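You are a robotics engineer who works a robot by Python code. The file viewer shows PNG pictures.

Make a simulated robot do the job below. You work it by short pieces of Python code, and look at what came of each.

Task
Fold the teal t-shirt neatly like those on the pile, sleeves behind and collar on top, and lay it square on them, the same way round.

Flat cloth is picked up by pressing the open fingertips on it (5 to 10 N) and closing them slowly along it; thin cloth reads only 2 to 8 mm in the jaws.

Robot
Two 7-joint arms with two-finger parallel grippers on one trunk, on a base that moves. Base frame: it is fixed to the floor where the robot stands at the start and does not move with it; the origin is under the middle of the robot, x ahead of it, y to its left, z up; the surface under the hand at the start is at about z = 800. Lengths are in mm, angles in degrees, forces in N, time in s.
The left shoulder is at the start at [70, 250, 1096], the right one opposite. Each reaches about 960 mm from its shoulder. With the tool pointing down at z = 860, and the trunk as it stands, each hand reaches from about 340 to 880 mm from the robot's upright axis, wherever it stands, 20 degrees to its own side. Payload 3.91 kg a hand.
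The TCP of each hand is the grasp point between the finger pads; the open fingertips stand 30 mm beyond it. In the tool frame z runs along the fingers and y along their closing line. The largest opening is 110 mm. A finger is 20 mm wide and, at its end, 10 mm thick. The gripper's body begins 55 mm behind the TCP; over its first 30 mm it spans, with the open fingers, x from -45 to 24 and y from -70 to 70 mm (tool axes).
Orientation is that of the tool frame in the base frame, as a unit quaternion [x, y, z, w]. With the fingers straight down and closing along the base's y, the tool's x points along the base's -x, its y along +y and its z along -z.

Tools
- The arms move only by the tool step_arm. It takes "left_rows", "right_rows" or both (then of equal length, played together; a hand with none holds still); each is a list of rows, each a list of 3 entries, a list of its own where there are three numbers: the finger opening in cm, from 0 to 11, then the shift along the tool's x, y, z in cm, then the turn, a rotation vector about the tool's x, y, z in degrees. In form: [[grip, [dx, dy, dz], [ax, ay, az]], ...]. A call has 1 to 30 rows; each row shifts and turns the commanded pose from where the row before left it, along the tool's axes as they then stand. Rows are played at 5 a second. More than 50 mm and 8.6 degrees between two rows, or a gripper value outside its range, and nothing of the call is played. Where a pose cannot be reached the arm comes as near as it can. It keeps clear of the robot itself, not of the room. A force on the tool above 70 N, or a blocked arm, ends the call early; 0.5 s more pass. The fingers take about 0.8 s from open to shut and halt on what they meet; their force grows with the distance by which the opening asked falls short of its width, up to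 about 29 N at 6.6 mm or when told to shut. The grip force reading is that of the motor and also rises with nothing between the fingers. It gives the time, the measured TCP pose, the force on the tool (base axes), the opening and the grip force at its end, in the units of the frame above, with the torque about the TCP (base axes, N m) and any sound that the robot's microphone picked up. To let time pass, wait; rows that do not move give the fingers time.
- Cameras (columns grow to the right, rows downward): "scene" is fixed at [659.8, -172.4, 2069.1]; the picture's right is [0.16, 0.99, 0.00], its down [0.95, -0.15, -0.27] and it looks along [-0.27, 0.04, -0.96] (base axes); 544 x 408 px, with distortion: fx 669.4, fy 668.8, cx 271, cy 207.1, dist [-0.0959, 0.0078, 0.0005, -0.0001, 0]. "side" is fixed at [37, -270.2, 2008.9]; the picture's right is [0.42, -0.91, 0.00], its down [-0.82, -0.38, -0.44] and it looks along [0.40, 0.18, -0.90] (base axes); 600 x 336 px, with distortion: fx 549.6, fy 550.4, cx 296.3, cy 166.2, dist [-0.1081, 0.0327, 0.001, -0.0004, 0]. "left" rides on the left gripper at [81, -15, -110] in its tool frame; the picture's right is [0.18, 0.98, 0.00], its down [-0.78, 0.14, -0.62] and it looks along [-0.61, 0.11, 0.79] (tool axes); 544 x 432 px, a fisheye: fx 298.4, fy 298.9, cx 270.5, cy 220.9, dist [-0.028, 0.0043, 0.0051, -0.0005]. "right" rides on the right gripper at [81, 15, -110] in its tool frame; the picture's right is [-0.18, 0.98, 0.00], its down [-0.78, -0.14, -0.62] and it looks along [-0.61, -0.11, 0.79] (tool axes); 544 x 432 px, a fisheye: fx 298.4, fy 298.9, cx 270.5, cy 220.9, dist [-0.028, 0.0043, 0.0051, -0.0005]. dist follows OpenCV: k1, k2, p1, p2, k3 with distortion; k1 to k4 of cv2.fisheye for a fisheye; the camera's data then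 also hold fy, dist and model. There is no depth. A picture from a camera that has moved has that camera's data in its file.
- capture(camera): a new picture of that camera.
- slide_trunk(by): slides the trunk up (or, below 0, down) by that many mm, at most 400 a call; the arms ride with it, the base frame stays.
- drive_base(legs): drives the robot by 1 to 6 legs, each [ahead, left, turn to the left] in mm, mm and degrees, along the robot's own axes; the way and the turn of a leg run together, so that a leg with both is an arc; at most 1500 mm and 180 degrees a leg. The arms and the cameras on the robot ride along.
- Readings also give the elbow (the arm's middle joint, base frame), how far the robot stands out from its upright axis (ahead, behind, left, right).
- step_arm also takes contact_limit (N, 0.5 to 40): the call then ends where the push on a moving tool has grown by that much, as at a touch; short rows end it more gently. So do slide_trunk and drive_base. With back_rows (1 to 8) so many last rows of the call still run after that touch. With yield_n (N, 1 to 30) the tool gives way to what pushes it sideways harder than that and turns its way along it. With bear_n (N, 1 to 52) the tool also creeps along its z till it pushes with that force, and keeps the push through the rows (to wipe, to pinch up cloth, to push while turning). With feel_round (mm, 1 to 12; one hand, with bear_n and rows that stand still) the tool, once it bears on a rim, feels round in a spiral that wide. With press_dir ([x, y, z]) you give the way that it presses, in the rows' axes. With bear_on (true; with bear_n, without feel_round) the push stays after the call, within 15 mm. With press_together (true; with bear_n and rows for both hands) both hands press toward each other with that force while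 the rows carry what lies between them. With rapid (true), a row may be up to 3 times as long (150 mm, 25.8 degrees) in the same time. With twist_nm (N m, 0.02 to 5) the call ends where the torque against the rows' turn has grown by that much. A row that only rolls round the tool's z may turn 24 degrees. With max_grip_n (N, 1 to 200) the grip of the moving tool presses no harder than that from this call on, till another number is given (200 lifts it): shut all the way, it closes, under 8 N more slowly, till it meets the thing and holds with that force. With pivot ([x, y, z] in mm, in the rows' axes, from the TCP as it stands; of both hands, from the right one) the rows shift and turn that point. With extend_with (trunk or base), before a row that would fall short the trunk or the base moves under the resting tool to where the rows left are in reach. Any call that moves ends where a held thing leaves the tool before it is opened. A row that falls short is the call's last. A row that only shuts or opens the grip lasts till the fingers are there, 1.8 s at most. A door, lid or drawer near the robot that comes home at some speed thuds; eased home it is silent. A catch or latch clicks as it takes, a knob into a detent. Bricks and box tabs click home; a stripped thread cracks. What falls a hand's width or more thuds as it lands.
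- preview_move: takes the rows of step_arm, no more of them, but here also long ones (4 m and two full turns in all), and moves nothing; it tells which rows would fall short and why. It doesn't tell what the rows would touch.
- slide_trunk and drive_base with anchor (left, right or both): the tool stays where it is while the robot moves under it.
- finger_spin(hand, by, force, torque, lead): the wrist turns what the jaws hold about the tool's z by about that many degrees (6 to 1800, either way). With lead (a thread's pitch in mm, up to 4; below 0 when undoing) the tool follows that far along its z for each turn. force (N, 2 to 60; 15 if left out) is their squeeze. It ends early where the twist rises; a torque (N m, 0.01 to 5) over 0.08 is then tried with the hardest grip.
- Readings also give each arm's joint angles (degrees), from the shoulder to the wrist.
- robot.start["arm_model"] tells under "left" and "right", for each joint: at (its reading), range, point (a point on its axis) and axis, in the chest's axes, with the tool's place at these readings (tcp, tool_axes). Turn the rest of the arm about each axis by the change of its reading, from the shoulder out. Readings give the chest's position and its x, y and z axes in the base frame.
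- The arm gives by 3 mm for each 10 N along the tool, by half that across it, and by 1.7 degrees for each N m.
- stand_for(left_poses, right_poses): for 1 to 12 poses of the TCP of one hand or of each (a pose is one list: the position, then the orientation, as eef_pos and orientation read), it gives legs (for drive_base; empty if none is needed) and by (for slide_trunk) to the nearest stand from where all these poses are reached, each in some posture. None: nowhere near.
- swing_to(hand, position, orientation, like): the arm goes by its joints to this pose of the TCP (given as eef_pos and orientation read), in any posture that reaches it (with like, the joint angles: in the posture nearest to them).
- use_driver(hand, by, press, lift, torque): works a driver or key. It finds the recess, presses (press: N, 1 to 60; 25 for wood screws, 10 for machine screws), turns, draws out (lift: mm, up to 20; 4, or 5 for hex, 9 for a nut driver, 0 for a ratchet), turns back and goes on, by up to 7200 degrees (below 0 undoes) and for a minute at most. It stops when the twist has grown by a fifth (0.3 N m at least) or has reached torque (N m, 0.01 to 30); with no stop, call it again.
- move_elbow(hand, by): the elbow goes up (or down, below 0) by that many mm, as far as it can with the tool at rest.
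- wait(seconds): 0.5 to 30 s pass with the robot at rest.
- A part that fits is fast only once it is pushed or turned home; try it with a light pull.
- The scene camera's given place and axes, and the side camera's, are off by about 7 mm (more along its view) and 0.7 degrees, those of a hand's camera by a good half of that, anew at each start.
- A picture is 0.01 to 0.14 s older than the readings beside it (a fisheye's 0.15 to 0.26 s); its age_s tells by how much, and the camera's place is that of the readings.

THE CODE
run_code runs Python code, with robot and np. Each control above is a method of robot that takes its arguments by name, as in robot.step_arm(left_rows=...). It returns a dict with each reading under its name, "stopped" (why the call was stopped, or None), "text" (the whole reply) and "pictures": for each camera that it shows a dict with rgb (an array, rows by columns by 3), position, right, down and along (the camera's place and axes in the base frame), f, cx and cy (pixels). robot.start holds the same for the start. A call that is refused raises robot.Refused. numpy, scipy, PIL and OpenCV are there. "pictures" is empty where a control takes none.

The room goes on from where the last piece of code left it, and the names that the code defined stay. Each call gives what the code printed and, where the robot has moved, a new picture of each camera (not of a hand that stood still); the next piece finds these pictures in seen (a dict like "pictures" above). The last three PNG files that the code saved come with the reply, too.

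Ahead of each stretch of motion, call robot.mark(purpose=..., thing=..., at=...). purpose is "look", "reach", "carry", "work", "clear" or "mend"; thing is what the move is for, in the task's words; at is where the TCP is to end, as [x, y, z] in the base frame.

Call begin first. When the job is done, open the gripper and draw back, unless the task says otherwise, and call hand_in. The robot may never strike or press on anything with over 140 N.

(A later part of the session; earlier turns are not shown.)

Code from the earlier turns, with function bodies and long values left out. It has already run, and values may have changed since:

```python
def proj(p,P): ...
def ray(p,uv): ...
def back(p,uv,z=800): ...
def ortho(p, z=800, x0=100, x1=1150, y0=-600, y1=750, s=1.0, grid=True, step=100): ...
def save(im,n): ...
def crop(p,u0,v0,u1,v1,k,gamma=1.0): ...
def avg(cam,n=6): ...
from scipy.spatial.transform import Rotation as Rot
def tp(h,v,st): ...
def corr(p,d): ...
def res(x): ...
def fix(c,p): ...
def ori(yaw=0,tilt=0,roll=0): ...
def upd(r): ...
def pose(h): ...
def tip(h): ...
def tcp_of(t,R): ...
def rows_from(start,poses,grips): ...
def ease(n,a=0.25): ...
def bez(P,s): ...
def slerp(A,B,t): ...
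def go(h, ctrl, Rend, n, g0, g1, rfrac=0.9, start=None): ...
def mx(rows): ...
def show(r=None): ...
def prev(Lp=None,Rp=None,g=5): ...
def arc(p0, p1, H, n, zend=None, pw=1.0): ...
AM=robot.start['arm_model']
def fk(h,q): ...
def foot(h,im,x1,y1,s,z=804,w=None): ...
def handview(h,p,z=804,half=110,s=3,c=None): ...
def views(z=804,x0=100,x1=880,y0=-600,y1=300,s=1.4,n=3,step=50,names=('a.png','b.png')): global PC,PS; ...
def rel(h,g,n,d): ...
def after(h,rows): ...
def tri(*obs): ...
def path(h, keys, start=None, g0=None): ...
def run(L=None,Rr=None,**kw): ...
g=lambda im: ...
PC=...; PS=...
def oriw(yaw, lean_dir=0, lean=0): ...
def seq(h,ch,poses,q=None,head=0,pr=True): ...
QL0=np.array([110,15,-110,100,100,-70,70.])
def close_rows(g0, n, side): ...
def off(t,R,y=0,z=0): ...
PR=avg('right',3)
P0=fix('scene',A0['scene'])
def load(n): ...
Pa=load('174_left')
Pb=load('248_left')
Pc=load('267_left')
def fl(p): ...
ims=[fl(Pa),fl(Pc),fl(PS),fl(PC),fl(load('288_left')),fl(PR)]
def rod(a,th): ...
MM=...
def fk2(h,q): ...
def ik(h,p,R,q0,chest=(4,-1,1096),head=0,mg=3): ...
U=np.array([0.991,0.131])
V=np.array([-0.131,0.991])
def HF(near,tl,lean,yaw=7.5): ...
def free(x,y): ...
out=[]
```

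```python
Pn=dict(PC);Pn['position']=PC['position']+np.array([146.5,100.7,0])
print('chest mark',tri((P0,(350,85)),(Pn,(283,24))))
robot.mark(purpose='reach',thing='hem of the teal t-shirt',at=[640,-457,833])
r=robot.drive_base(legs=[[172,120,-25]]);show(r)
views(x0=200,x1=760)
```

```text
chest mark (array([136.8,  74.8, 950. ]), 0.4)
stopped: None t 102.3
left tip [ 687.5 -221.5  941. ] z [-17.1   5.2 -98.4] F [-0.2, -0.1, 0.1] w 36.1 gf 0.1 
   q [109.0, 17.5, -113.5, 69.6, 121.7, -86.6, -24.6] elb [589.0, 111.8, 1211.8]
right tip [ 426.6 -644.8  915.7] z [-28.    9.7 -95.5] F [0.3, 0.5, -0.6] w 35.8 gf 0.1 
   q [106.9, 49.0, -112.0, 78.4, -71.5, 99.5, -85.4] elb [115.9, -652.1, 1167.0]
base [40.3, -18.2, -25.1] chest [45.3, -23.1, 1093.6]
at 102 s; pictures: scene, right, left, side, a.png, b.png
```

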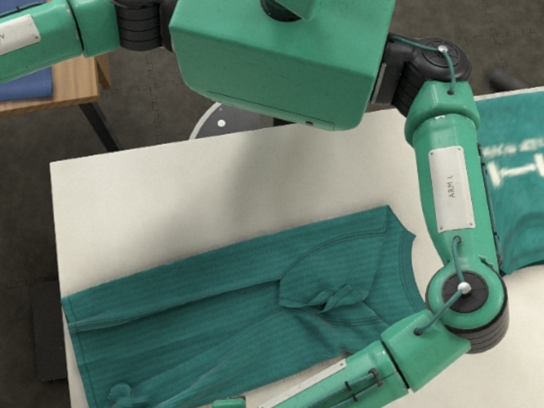

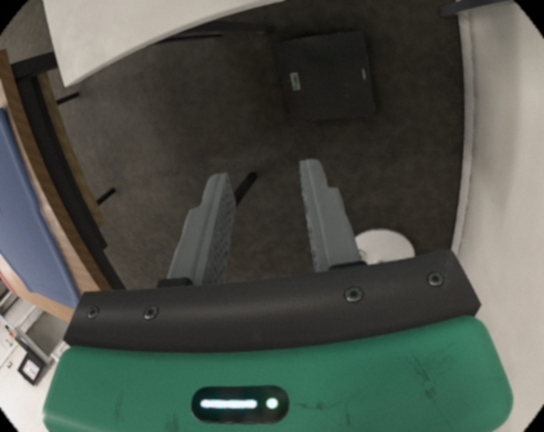

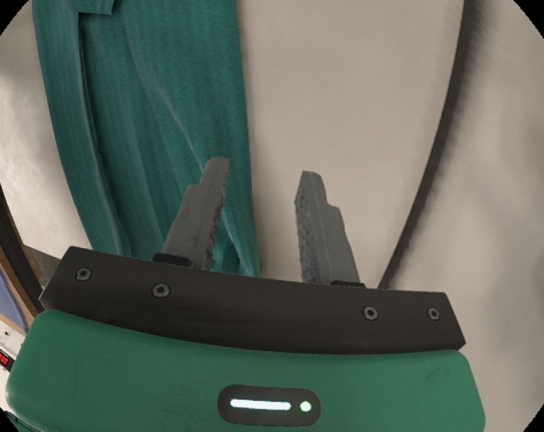

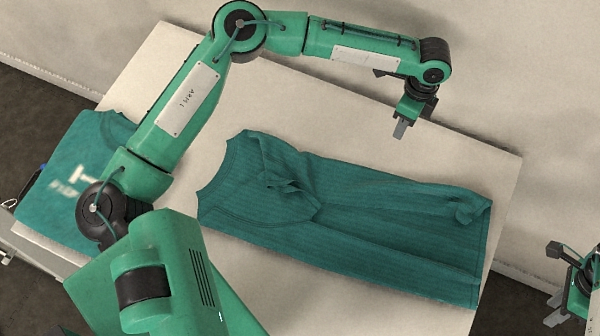

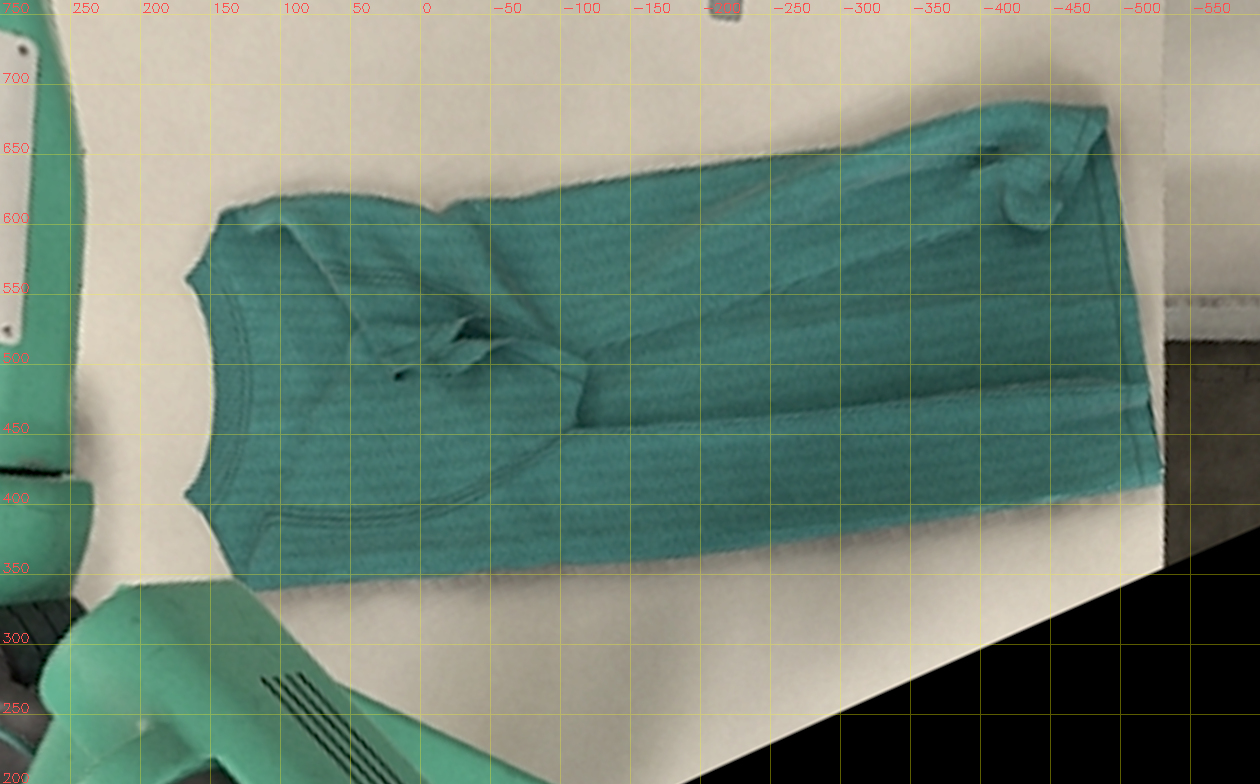

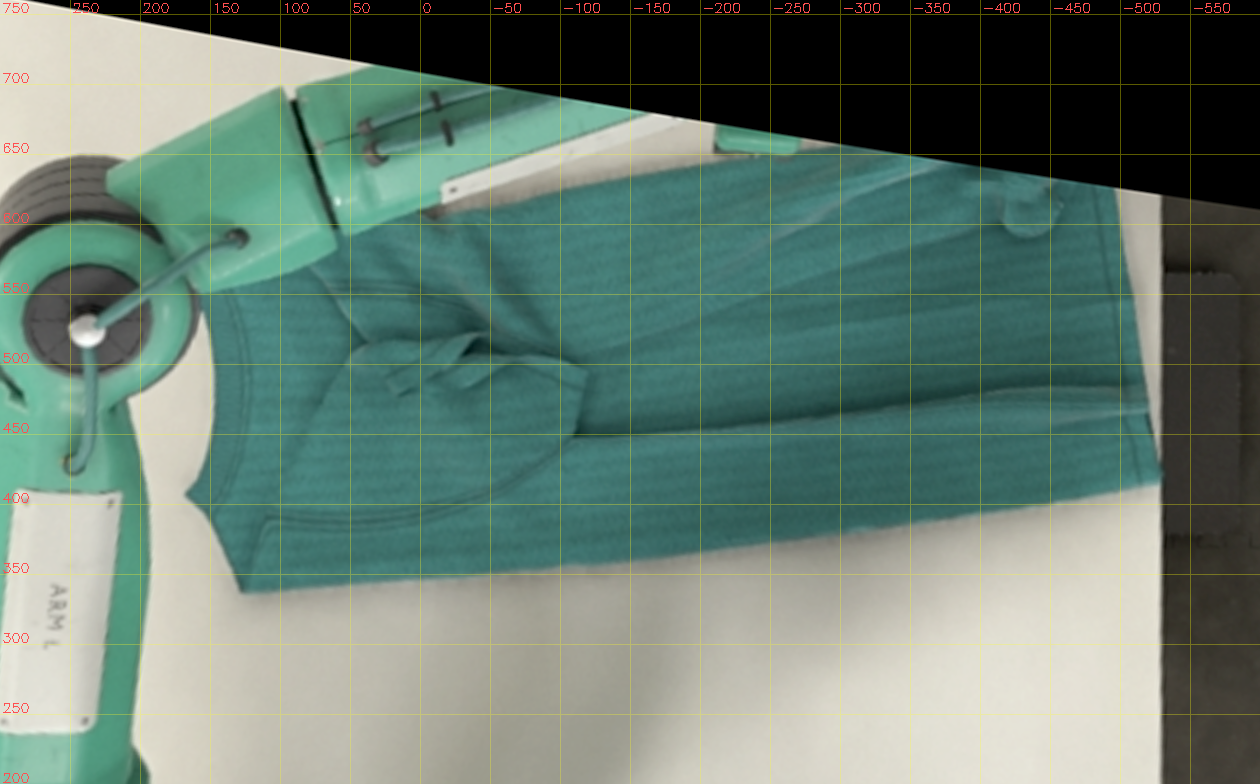

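```python
robot.mark(purpose='reach',thing='hem corners of the teal t-shirt',at=[642,-457,863])
L=path('left',[(10,(680,-360,915),ori(-44,5),4.4),(20,(648,-457,836),ori(7.5,15),5)])
Rr=path('right',[(10,(420,-560,905),ori(-42,0),4.4),(20,(421,-492,834),ori(7.5,15),5)])
r=run(L,Rr)
if r:
    PL=avg('left',4);PR=avg('right',4)
    save(g(np.hstack([handview('left',PL,806,80,4),handview('right',PR,803,80,4)])),'a.png')
```

```text
L [18.5  7. ]
R [13.4  7.1]
stopped: None t 106.8
left tip [ 648.6 -457.   835.8] z [ 25.4   3.5 -96.7] F [-0.1, 0.1, 0.2] w 48.2 gf 0.0 
   q [95.6, -18.2, -116.3, 37.4, 100.6, -76.6, 87.7] elb [489.0, -111.0, 1121.1]
right tip [ 421.3 -492.   834.2] z [ 25.8   3.5 -96.6] F [0.1, -0.9, 0.0] w 47.9 gf 0.1 
   q [99.6, 60.7, -108.7, 118.8, -98.0, 65.0, -153.2] elb [43.9, -672.9, 1123.0]
base [40.3, -18.2, -25.1] chest [44.5, -23.8, 1093.2]
at 107 s; pictures: scene, right, left, side, a.png
```

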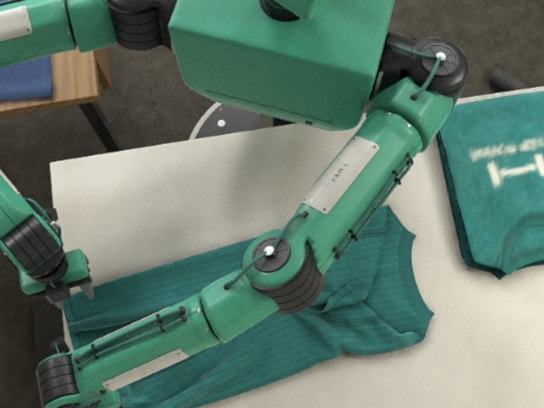

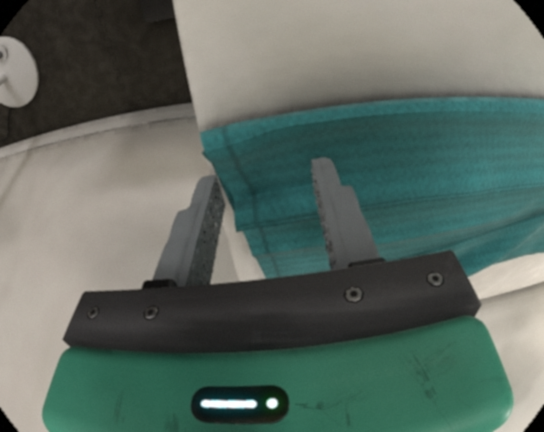

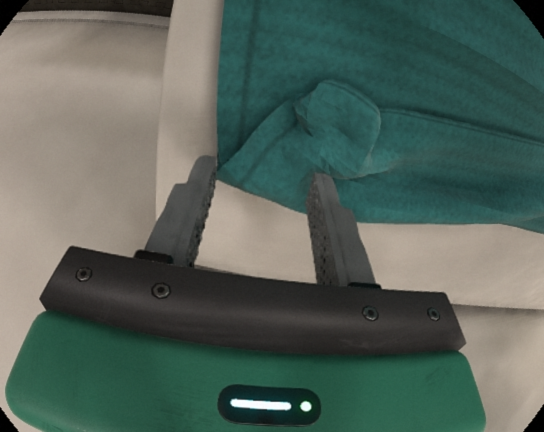

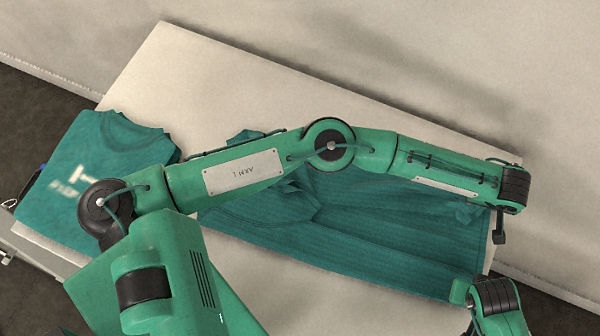

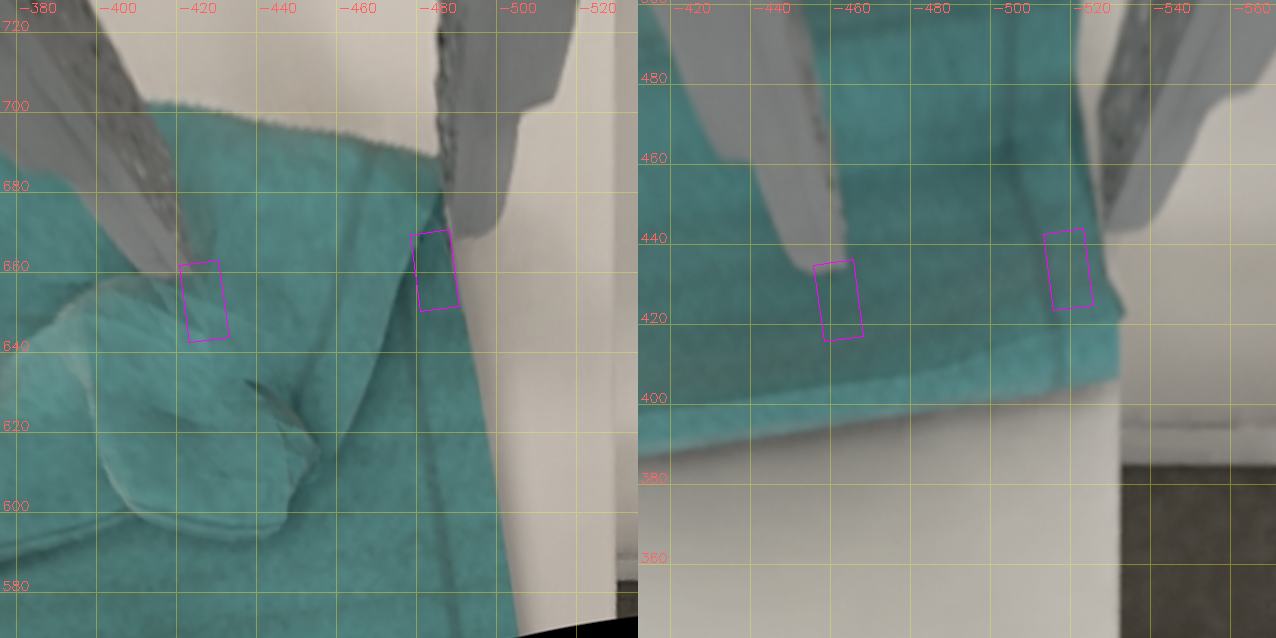

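```python
L=[[5.3,[0,0.3,0.9],[0,0,0]],[5.6,[0,0.3,0.9],[0,0,0]],[5.6,[0,0,0.4],[0,0,0]]]+[[5.6,[0,0,0],[0,0,0]]]*6
Rr=[[5.3,[0,0.15,1.0],[0,0,0]],[5.6,[0,0.15,1.0],[0,0,0]],[5.6,[0,0,0.5],[0,0,0]]]+[[5.6,[0,0,0],[0,0,0]]]*6
r=robot.step_arm(left_rows=L,right_rows=Rr,bear_n=8);show(r);print(r['left_ft_torque'],r['right_ft_torque'])
```

```text
stopped: None t 108.9
left tip [ 655.5 -450.1  806.7] z [ 25.4   4.3 -96.6] F [-1.5, 0.1, 7.2] w 56.3 gf 1.0 
   q [92.5, -18.1, -116.7, 35.7, 98.7, -75.4, 86.9] elb [490.1, -111.1, 1101.0]
right tip [ 429.5 -487.9  803.2] z [ 25.8   3.3 -96.6] F [-1.7, -1.4, 8.0] w 55.7 gf 0.1 
   q [96.0, 58.5, -109.5, 116.9, -101.4, 62.3, -151.9] elb [60.1, -670.9, 1109.9]
base [40.3, -18.2, -25.1] chest [43.1, -23.1, 1093.2]
[0.17, 0.06, 0.03] [-0.01, 0.06, 0.03]
at 109 s; pictures: scene, right, left, side
```

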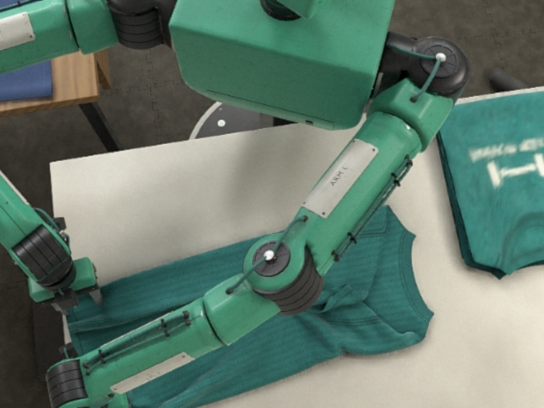

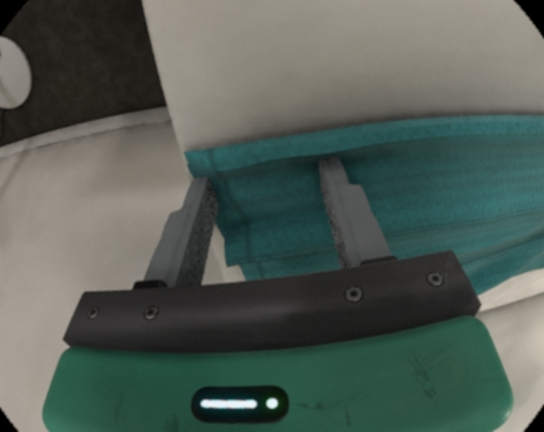

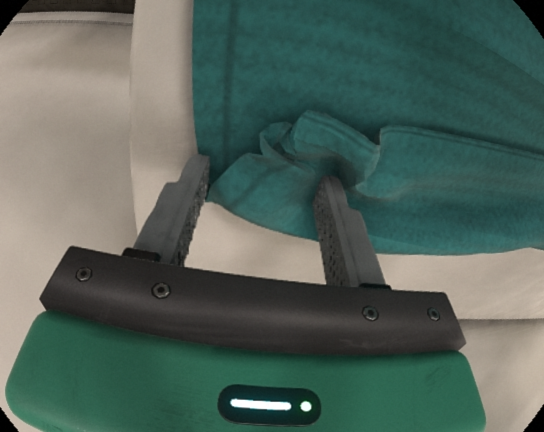

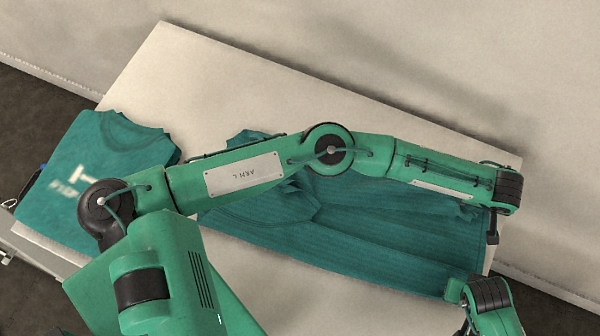

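```python
L=[[5.6,[0,-0.1,0],[-1.6,0,0]],[5.6,[0,0,0],[0,0,0]]]+close_rows(5.6,10,1)+[[0,[0,0,0],[0,0,0]]]
Rr=[[5.6,[0,0,0],[0,0,0]]]*2+close_rows(5.6,10,1)+[[0,[0,0,0],[0,0,0]]]
r=robot.step_arm(left_rows=L,right_rows=Rr,bear_n=8);show(r)
views(x0=200,x1=760)
```

```text
stopped: None t 112.3
left tip [ 652.8 -426.   807.3] z [ 25.6   5.9 -96.5] F [0.0, -2.2, 9.2] w 7.6 gf 18.2 
   q [94.6, -13.4, -116.5, 45.5, 97.4, -75.2, 91.8] elb [512.1, -87.1, 1116.0]
right tip [ 427.4 -463.7  803.5] z [ 26.    3.1 -96.5] F [0.9, -3.0, 8.7] w 7.6 gf 21.1 
   q [95.5, 57.0, -109.1, 119.5, -103.4, 63.0, -147.1] elb [71.0, -668.9, 1110.0]
base [40.3, -18.2, -25.1] chest [43.5, -23.2, 1093.2]
at 113 s; pictures: scene, right, left, side, a.png, b.png
```

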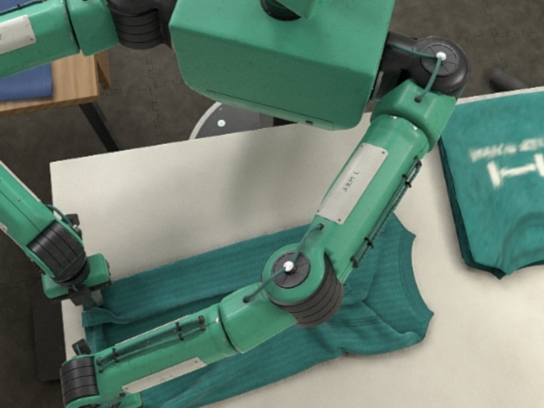

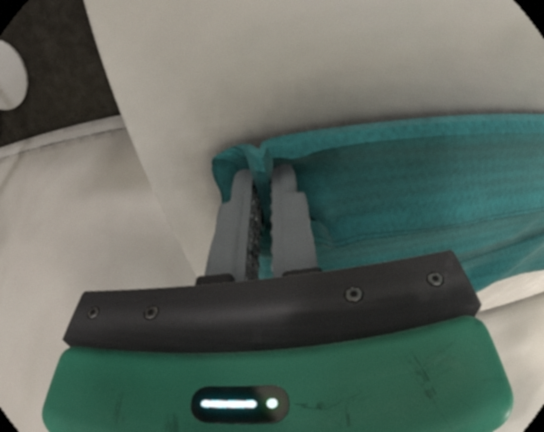

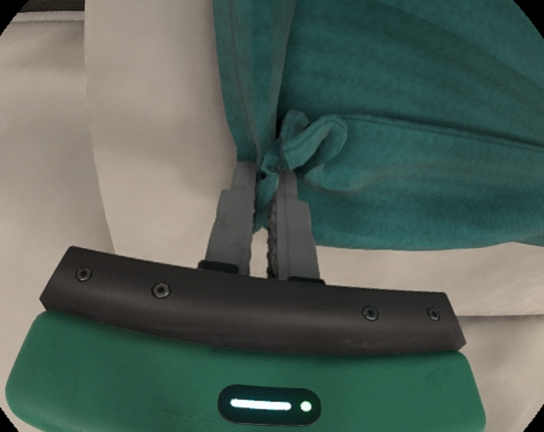

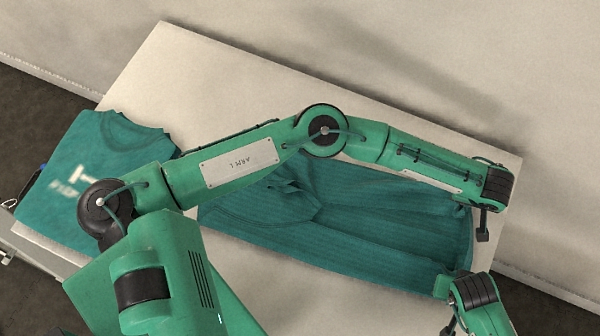

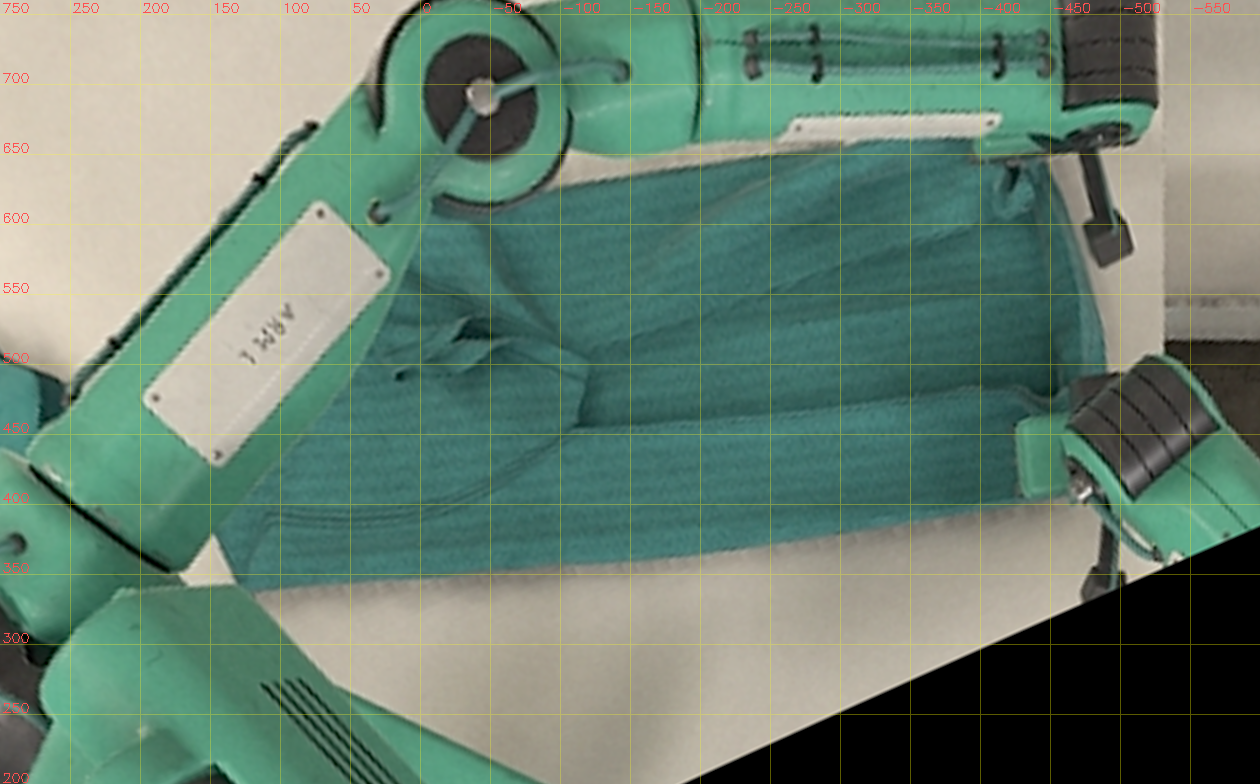

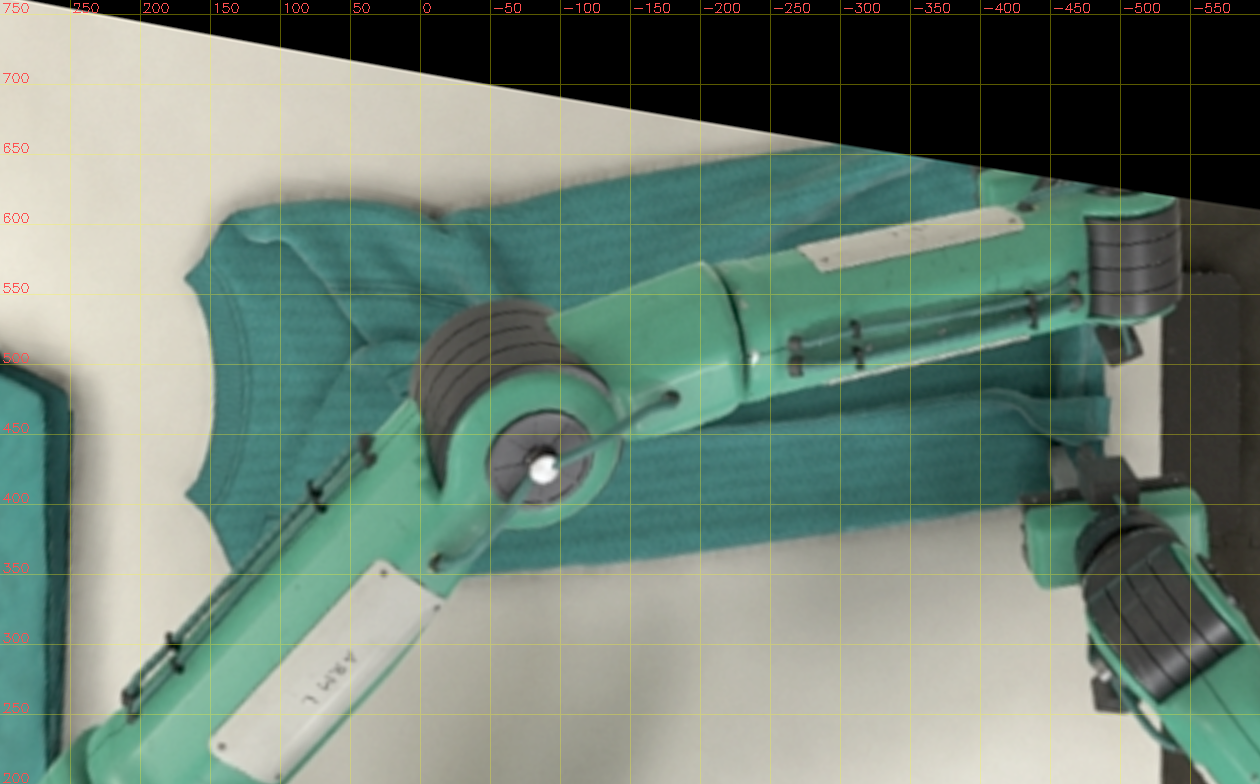

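```python
HL=np.array([652.8,-426.]);HR=np.array([427.4,-463.7])
def oh(l,tl=15): return Rot.from_rotvec(np.r_[U,0]*np.radians(-l))*ori(7.5,tl)
def hp(a,s,z): return (*(a+s*V),z)
robot.mark(purpose='work',thing='fold the teal t-shirt in half, hem to collar',at=[577,105,860])
K=[(4,18,860,0),(9,80,955,3),(14,180,1015,9),(18,262,1028,14)]
L=path('left',[(n,hp(HL,s,z+2),oh(l),0) for n,s,z,l in K],g0=0)
Rr=path('right',[(n,hp(HR,s,z-1),oh(l),0) for n,s,z,l in K],g0=0)
r=run(L,Rr)
if r:
    views(x0=200,x1=760)
    K2=[(400,990,24),(480,905,32),(520,838,35)]
    prev([(hp(HL,s,z),oh(l)) for s,z,l in K2],[(hp(HR,s,z),oh(l)) for s,z,l in K2],0)
```

```text
L [28.   1.6]
R [28.   1.6]
stopped: None t 117.5
left tip [ 620.4 -165.6 1027. ] z [ 27.7 -19.7 -94.1] F [-0.2, -0.1, 0.2] w 7.3 gf 17.7 
   q [122.9, 35.1, -108.4, 109.9, 97.7, -73.0, 107.0] elb [563.0, 248.1, 1273.0]
right tip [ 393.8 -203.6 1024.4] z [ 28.1 -19.6 -93.9] F [0.2, -0.6, 0.6] w 7.0 gf 19.9 
   q [122.3, 18.8, -92.7, 127.7, -78.9, 87.1, -107.1] elb [247.0, -513.9, 1298.9]
base [40.3, -18.2, -25.1] chest [45.2, -21.4, 1093.7]
right hand would fall short: row 2, 3 (row 2: the arm would meet the robot's body; short by 103.0 mm and 6.0 degrees; no clear posture reaches the last pose from here; it does with the base -71.0 mm ahead and 71.0 to the left; with extend_with the robot looks for a place from which the rows are in reach)
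at 118 s; pictures: scene, right, left, side, a.png, b.png
```

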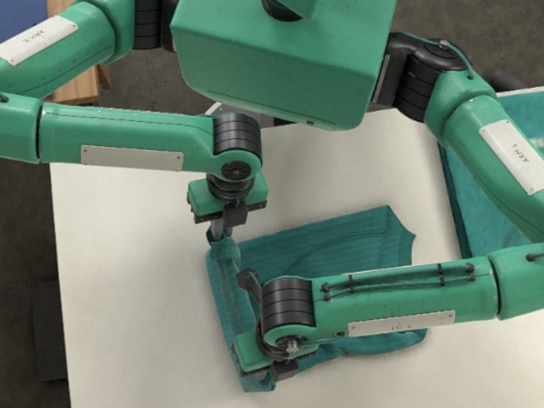

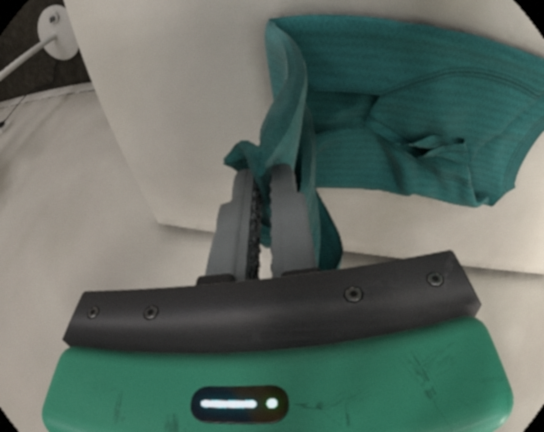

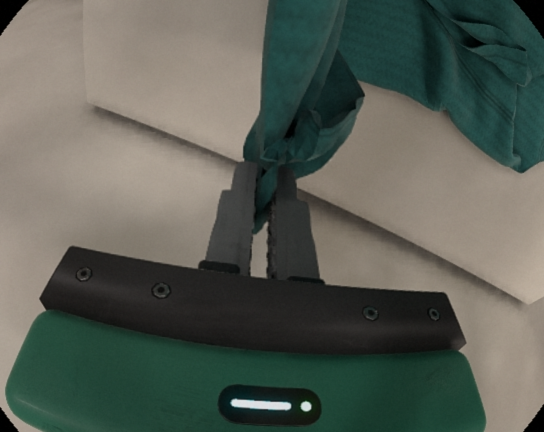

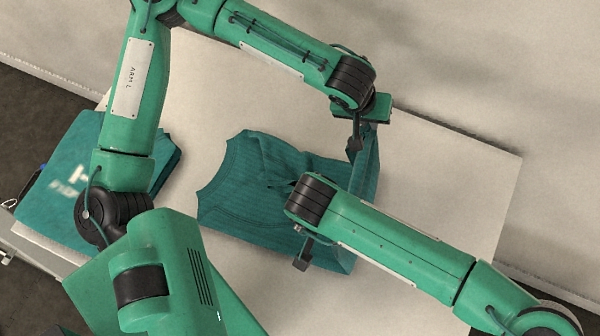

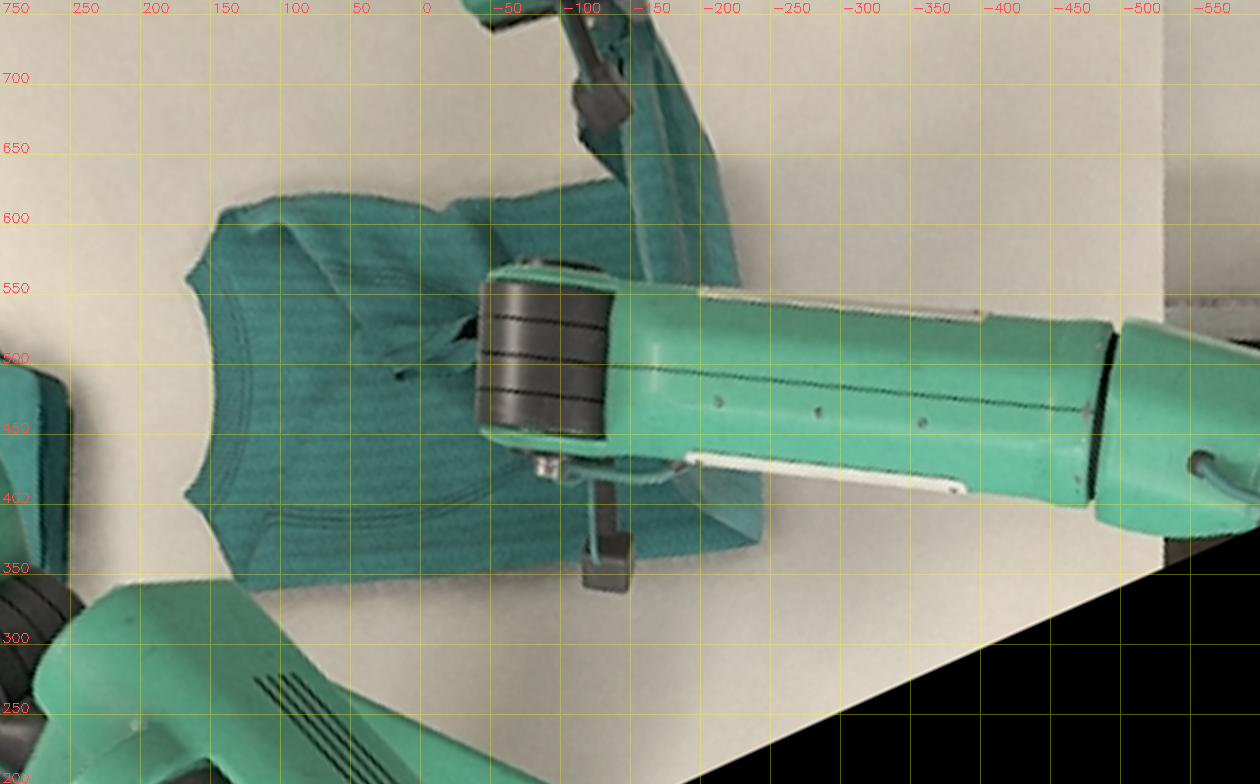

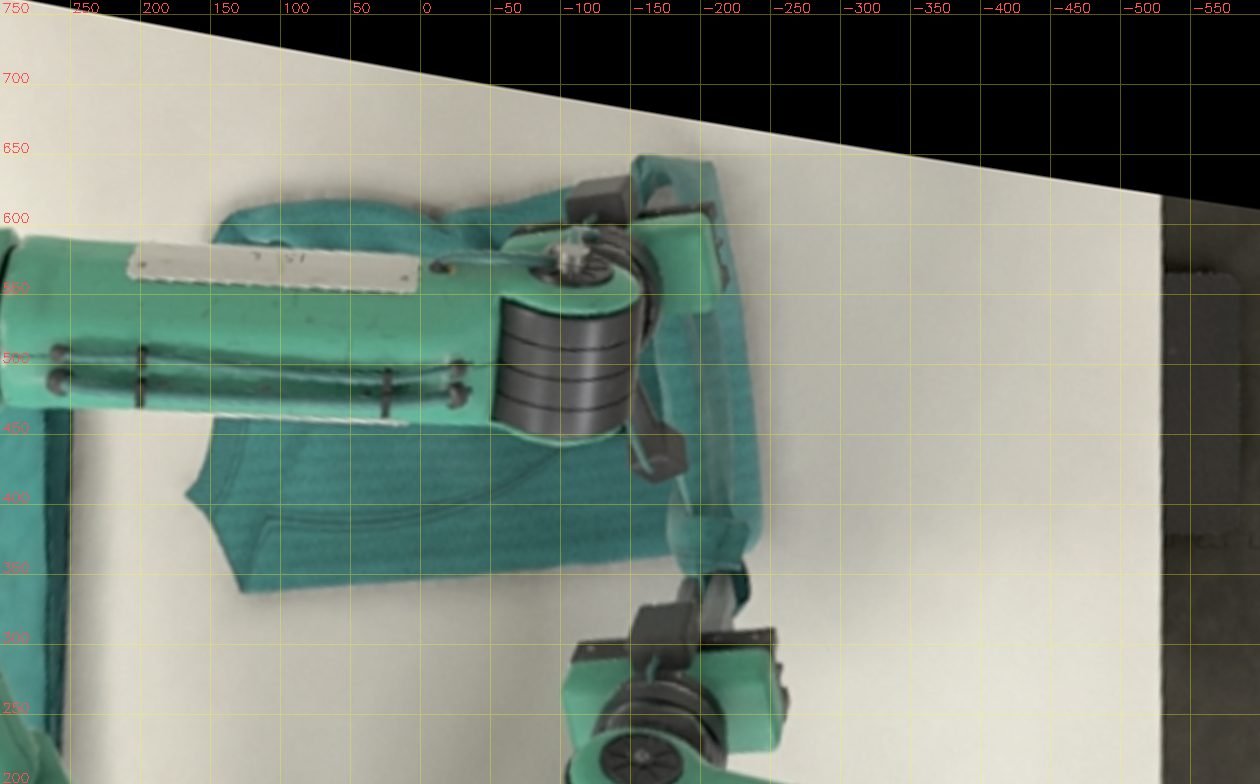

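```python
K2=[(262,1028,14,15),(400,990,24,10),(480,905,32,6),(520,838,35,5)]
for x,y,hd in [(-40,10,-5),(-50,30,-5),(-30,0,0),(-40,40,-10),(-60,0,-5)]:
    ch=np.array((x+4,y-2,1094));print(x,y,hd)
    seq('left',ch,[(hp(HL,s,z),oh(l,t)) for s,z,l,t in K2]+[((612,-160,805),ori(7.5,20))],None,hd)
    seq('right',ch,[(hp(HR,s,z),oh(l,t)) for s,z,l,t in K2]+[((392,-190,805),ori(7.5,20))],None,hd)
```

```text
-40 10 -5
  l [ 112    3 -102   73  102  -71   83] 0.0 elb [ 422.  222. 1245.] wr [ 555. -123. 1234.]
  l [ 109   28 -102   96  101  -61   82] 0.0 elb [ 409.  394. 1208.] wr [ 551.   53. 1188.]
  l [  99   43 -103  104  100  -50   72] 0.2 elb [ 376.  484. 1140.] wr [ 552.  161. 1091.]
  l [  92   49 -105  104   99  -43   64] 0.0 elb [ 354.  515. 1100.] wr [ 549.  211. 1018.]
  l [  97   -5 -114   71   84  -69   92] 0.0 elb [ 440.  165. 1137.] wr [ 537. -170. 1012.]
  r [ 123   42 -100  130  -82   93 -109] 0.0 elb [ 246. -521. 1262.] wr [ 330. -161. 1234.]
  r [ 120   12 -101  120  -76   96  -93] 0.0 elb [ 344. -340. 1292.] wr [ 326.   15. 1188.]
  r [ 113   -7 -108  108  -76   97  -87] 0.1 elb [ 378. -209. 1244.] wr [ 326.  124. 1091.]
  r [ 107  -17 -113   99  -78   96  -85] 0.0 elb [ 383. -146. 1196.] wr [ 324.  174. 1018.]
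  r [ 110   41 -129  137 -121   60  -89] 0.0 elb [ 281. -522. 1191.] wr [ 317. -200. 1012.]
-50 30 -5
  l [ 112    0 -102   67  102  -72   82] 0.0 elb [ 411.  219. 1239.] wr [ 555. -123. 1234.]
  l [ 108   25 -101   92  101  -61   81] 0.0 elb [ 406.  393. 1207.] wr [ 551.   53. 1188.]
  l [  99   40 -103  101  100  -50   72] 0.2 elb [ 378.  485. 1139.] wr [ 552.  161. 1091.]
  l [  92   46 -104  102   99  -43   65] 0.0 elb [ 358.  518. 1099.] wr [ 549.  211. 1018.]
  l [  96   -8 -114   65   86  -69   89] 0.0 elb [ 425.  163. 1130.] wr [ 537. -170. 1012.]
  r [ 123   45 -101  130  -83   93 -113] 0.0 elb [ 225. -515. 1253.] wr [ 330. -161. 1234.]
  r [ 120   15 -102  121  -78   96  -95] 0.0 elb [ 330. -342. 1287.] wr [ 326.   15. 1188.]
  r [ 112   -4 -108  109  -78   97  -88] 0.1 elb [ 371. -212. 1241.] wr [ 326.  124. 1091.]
  r [ 106  -13 -113  101  -80   96  -86] 0.0 elb [ 378. -148. 1194.] wr [ 324.  174. 1018.]
  r [ 109   46 -129  135 -120   60  -95] 0.0 elb [ 252. -523. 1180.] wr [ 317. -200. 1012.]
-30 0 0
  l [ 112   -2 -101   71  102  -71   82] 0.1 elb [ 411.  218. 1243.] wr [ 555. -123. 1234.]
  l [ 108   23 -100   94  102  -61   80] 0.0 elb [ 398.  390. 1207.] wr [ 551.   53. 1188.]
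  l [  98   38 -101  101  101  -51   70] 0.2 elb [ 366.  479. 1136.] wr [ 552.  161. 1091.]
  l [  91   43 -103  102  100  -44   62] 0.0 elb [ 344.  510. 1094.] wr [ 549.  211. 1018.]
  l [  97  -10 -113   69   85  -69   90] 0.0 elb [ 429.  163. 1134.] wr [ 537. -170. 1012.]
  r [ 125   46 -100  135  -80   95 -104] 0.0 elb [ 279. -527. 1259.] wr [ 330. -161. 1234.]
  r [ 121   15 -102  123  -74   96  -88] 0.0 elb [ 377. -336. 1295.] wr [ 326.   15. 1188.]
  r [ 113   -4 -108  111  -74   97  -82] 0.1 elb [ 408. -202. 1246.] wr [ 326.  124. 1091.]
  r [ 107  -14 -114  102  -76   96  -80] 0.0 elb [ 411. -138. 1198.] wr [ 324.  174. 1018.]
  r [ 112   45 -133  141 -124   62  -84] 1.7 elb [ 317. -523. 1192.] wr [ 319. -199. 1012.]
-40 40 -10
  l [ 113    6 -103   74  101  -71   87] 0.1 elb [ 440.  229. 1247.] wr [ 555. -123. 1234.]
  l [ 110   31 -103   98   99  -60   86] 0.0 elb [ 433.  403. 1213.] wr [ 551.   53. 1188.]
  l [ 101   46 -105  107   97  -49   78] 0.2 elb [ 402.  496. 1146.] wr [ 552.  161. 1091.]
  l [  94   52 -107  108   96  -41   70] 0.0 elb [ 381.  529. 1108.] wr [ 549.  211. 1018.]
  l [  97   -3 -115   72   84  -70   95] 0.3 elb [ 457.  169. 1138.] wr [ 537. -170. 1012.]
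  r [ 122   41 -100  128  -83   91 -115] 0.0 elb [ 207. -509. 1258.] wr [ 330. -161. 1234.]
  r [ 120   12 -101  120  -78   95  -97] 0.0 elb [ 314. -341. 1289.] wr [ 326.   15. 1188.]
  r [ 113   -7 -107  109  -78   97  -90] 0.1 elb [ 357. -212. 1244.] wr [ 326.  124. 1091.]
  r [ 107  -17 -113  101  -80   95  -87] 0.0 elb [ 367. -148. 1197.] wr [ 324.  174. 1018.]
  r [ 109   41 -127  133 -119   58  -97] 0.0 elb [ 237. -517. 1186.] wr [ 317. -200. 1012.]
-60 0 -5
  l [ 112    3 -102   70  102  -71   80] 0.0 elb [ 404.  215. 1240.] wr [ 555. -123. 1234.]
  l [ 108   28 -102   93  102  -61   78] 0.0 elb [ 390.  386. 1203.] wr [ 551.   53. 1188.]
  l [  98   43 -102  100  102  -51   67] 0.2 elb [ 357.  473. 1135.] wr [ 552.  161. 1091.]
  l [  91   48 -103  100  102  -45   59] 0.0 elb [ 335.  504. 1096.] wr [ 549.  211. 1018.]
  l [  97   -4 -114   69   85  -68   89] 0.0 elb [ 422.  160. 1134.] wr [ 537. -170. 1012.]
  r [ 122   40 -101  127  -83   92 -110] 0.0 elb [ 239. -519. 1264.] wr [ 330. -161. 1234.]
  r [ 119   11 -102  116  -77   96  -95] 0.0 elb [ 328. -342. 1288.] wr [ 326.   15. 1188.]
  r [ 112   -8 -108  104  -77   97  -90] 0.1 elb [ 360. -214. 1239.] wr [ 326.  124. 1091.]
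  r [ 106  -17 -113   95  -79   96  -88] 0.0 elb [ 363. -152. 1191.] wr [ 324.  174. 1018.]
  r [ 109   40 -127  133 -119   60  -91] 0.0 elb [ 271. -523. 1187.] wr [ 317. -200. 1012.]
at 118 s; pictures: none, as the robot has not moved
```

```python
r=robot.drive_base(legs=[[-98,20,22]],anchor='both');show(r)
```

```text
stopped: None t 121.7
left tip [ 619.8 -166.9 1027. ] z [ 28.3 -19.9 -93.8] F [0.1, 0.0, 0.4] w 7.3 gf 17.8 
   q [112.0, -1.4, -101.4, 67.3, 102.9, -71.5, 80.6] elb [405.0, 219.2, 1240.0]
right tip [ 392.4 -204.5 1023.8] z [ 28.5 -19.6 -93.8] F [0.0, -0.5, 0.7] w 7.0 gf 19.8 
   q [123.5, 46.2, -100.7, 131.5, -82.4, 93.8, -110.3] elb [236.0, -518.0, 1251.0]
base [-47.5, 24.2, -3.2] chest [-44.1, 21.9, 1093.5]
at 122 s; pictures: scene, side
```

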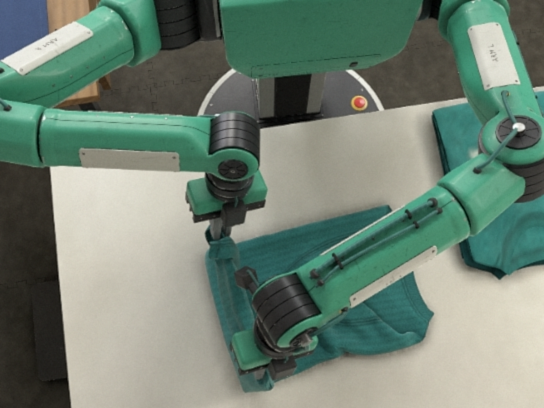

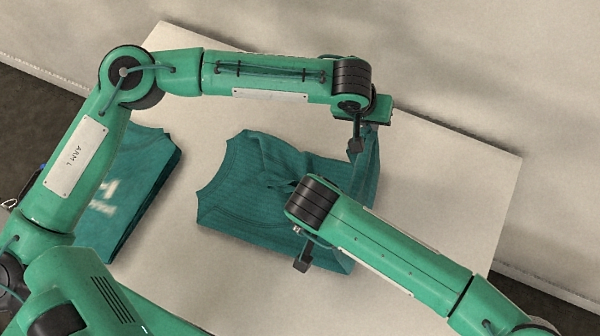

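```python
K=[(5,350,1015,21,13),(10,440,960,29,11),(14,485,900,34,10),(18,505,858,37,10)]
L=path('left',[(n,hp(HL,s,z+2),oh(l,t),0) for n,s,z,l,t in K],g0=0)
Rr=path('right',[(n,hp(HR,s,z-1),oh(l,t),0) for n,s,z,l,t in K],g0=0)
r=run(L,Rr)
if r: views(x0=200,x1=760,y0=-400,y1=400)
```

```text
L [24.5  1.9]
R [24.4  2. ]
stopped: None t 128.8
left tip [586.6  76.3 859.7] z [ 24.6 -56.2 -79. ] F [0.5, 0.2, 0.6] w 7.0 gf 16.9 
   q [94.7, 43.9, -104.9, 105.1, 92.2, -40.0, 73.6] elb [351.0, 515.0, 1113.9]
right tip [361.9  37.9 856.9] z [ 24.6 -56.2 -79. ] F [-0.6, 0.0, 1.4] w 6.7 gf 18.5 
   q [109.4, -11.7, -113.0, 106.4, -81.3, 97.3, -82.4] elb [380.8, -152.0, 1216.0]
base [-47.5, 24.2, -3.2] chest [-43.7, 24.7, 1093.9]
at 129 s; pictures: scene, right, left, side, a.png, b.png
```

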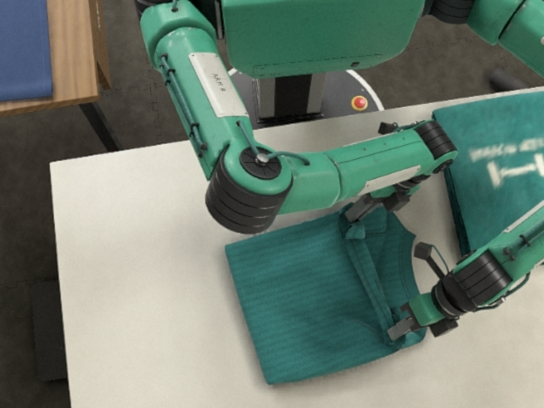

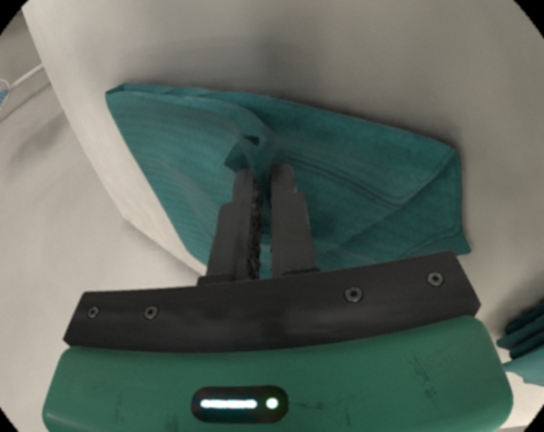

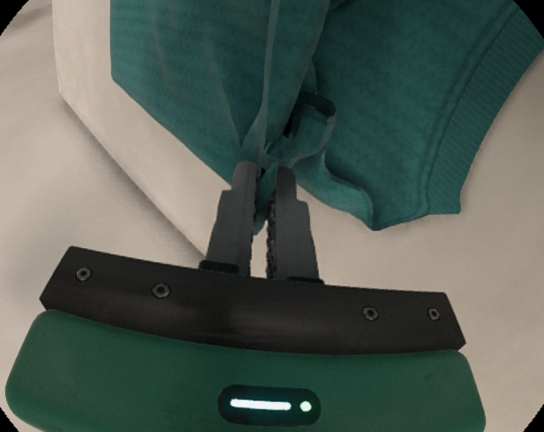

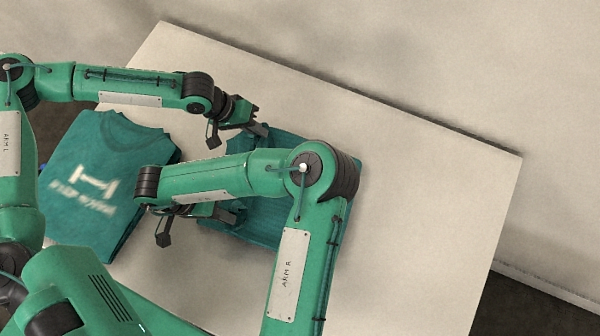

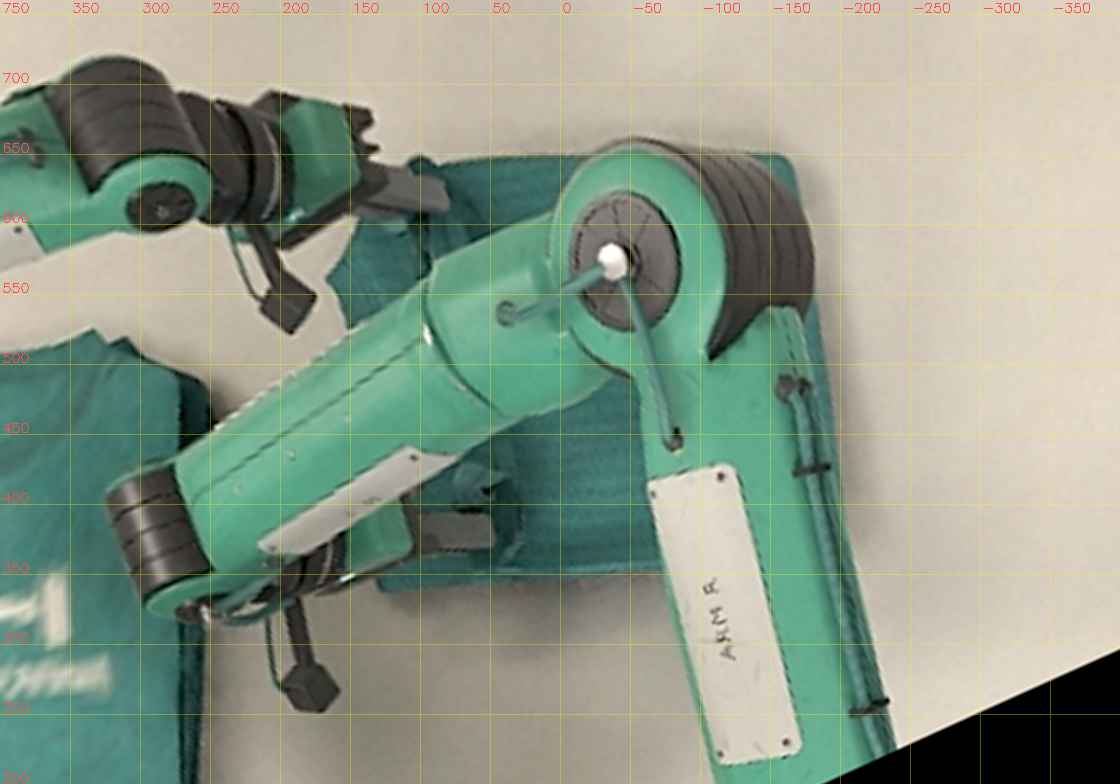

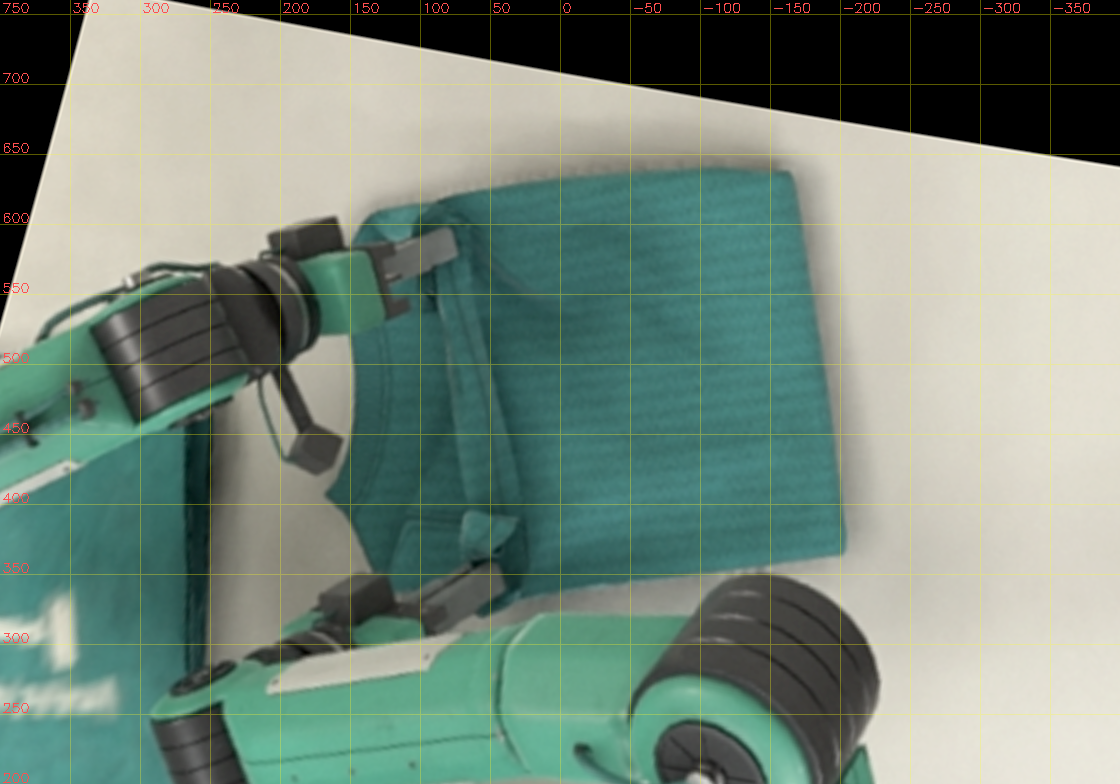

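```python
RH=oh(40,10)
a=np.array(hp(HL,535,838))+[-3,0,0];b=np.array(hp(HR,535,825))+[-3,0,0]
L=path('left',[(6,a,RH,0),(10,off(a,RH,-9),RH,3),(14,off(a,RH,-16,-38),RH,3.4),(20,(585,80,945),oh(12,12),4.5)],g0=0)
Rr=path('right',[(6,b,RH,0),(10,off(b,RH,-9),RH,3),(14,off(b,RH,-16,-38),RH,3.4),(20,(360,45,940),oh(12,12),4.5)],g0=0)
robot.mark(purpose='clear',thing='hem of the teal t-shirt',at=[580,85,975])
r=run(L,Rr)
if r: views(x0=200,x1=760,y0=-400,y1=400)
```

```text
L [20.6  6.8]
R [21.8  6.8]
stopped: None t 134.2
left tip [584.3  80.1 945. ] z [ 23.4 -18.  -95.5] F [0.0, -0.1, 0.1] w 44.5 gf 0.0 
   q [110.0, 33.1, -106.5, 101.6, 95.7, -67.0, 79.6] elb [374.0, 453.0, 1205.8]
right tip [359.4  45.6 939.9] z [ 23.4 -18.2 -95.5] F [0.0, -0.1, 0.8] w 44.8 gf 0.0 
   q [112.5, 5.1, -98.3, 117.2, -82.9, 88.5, -82.6] elb [377.1, -267.0, 1244.0]
base [-47.5, 24.2, -3.2] chest [-43.8, 24.2, 1092.7]
at 134 s; pictures: scene, right, left, side, a.png, b.png
```

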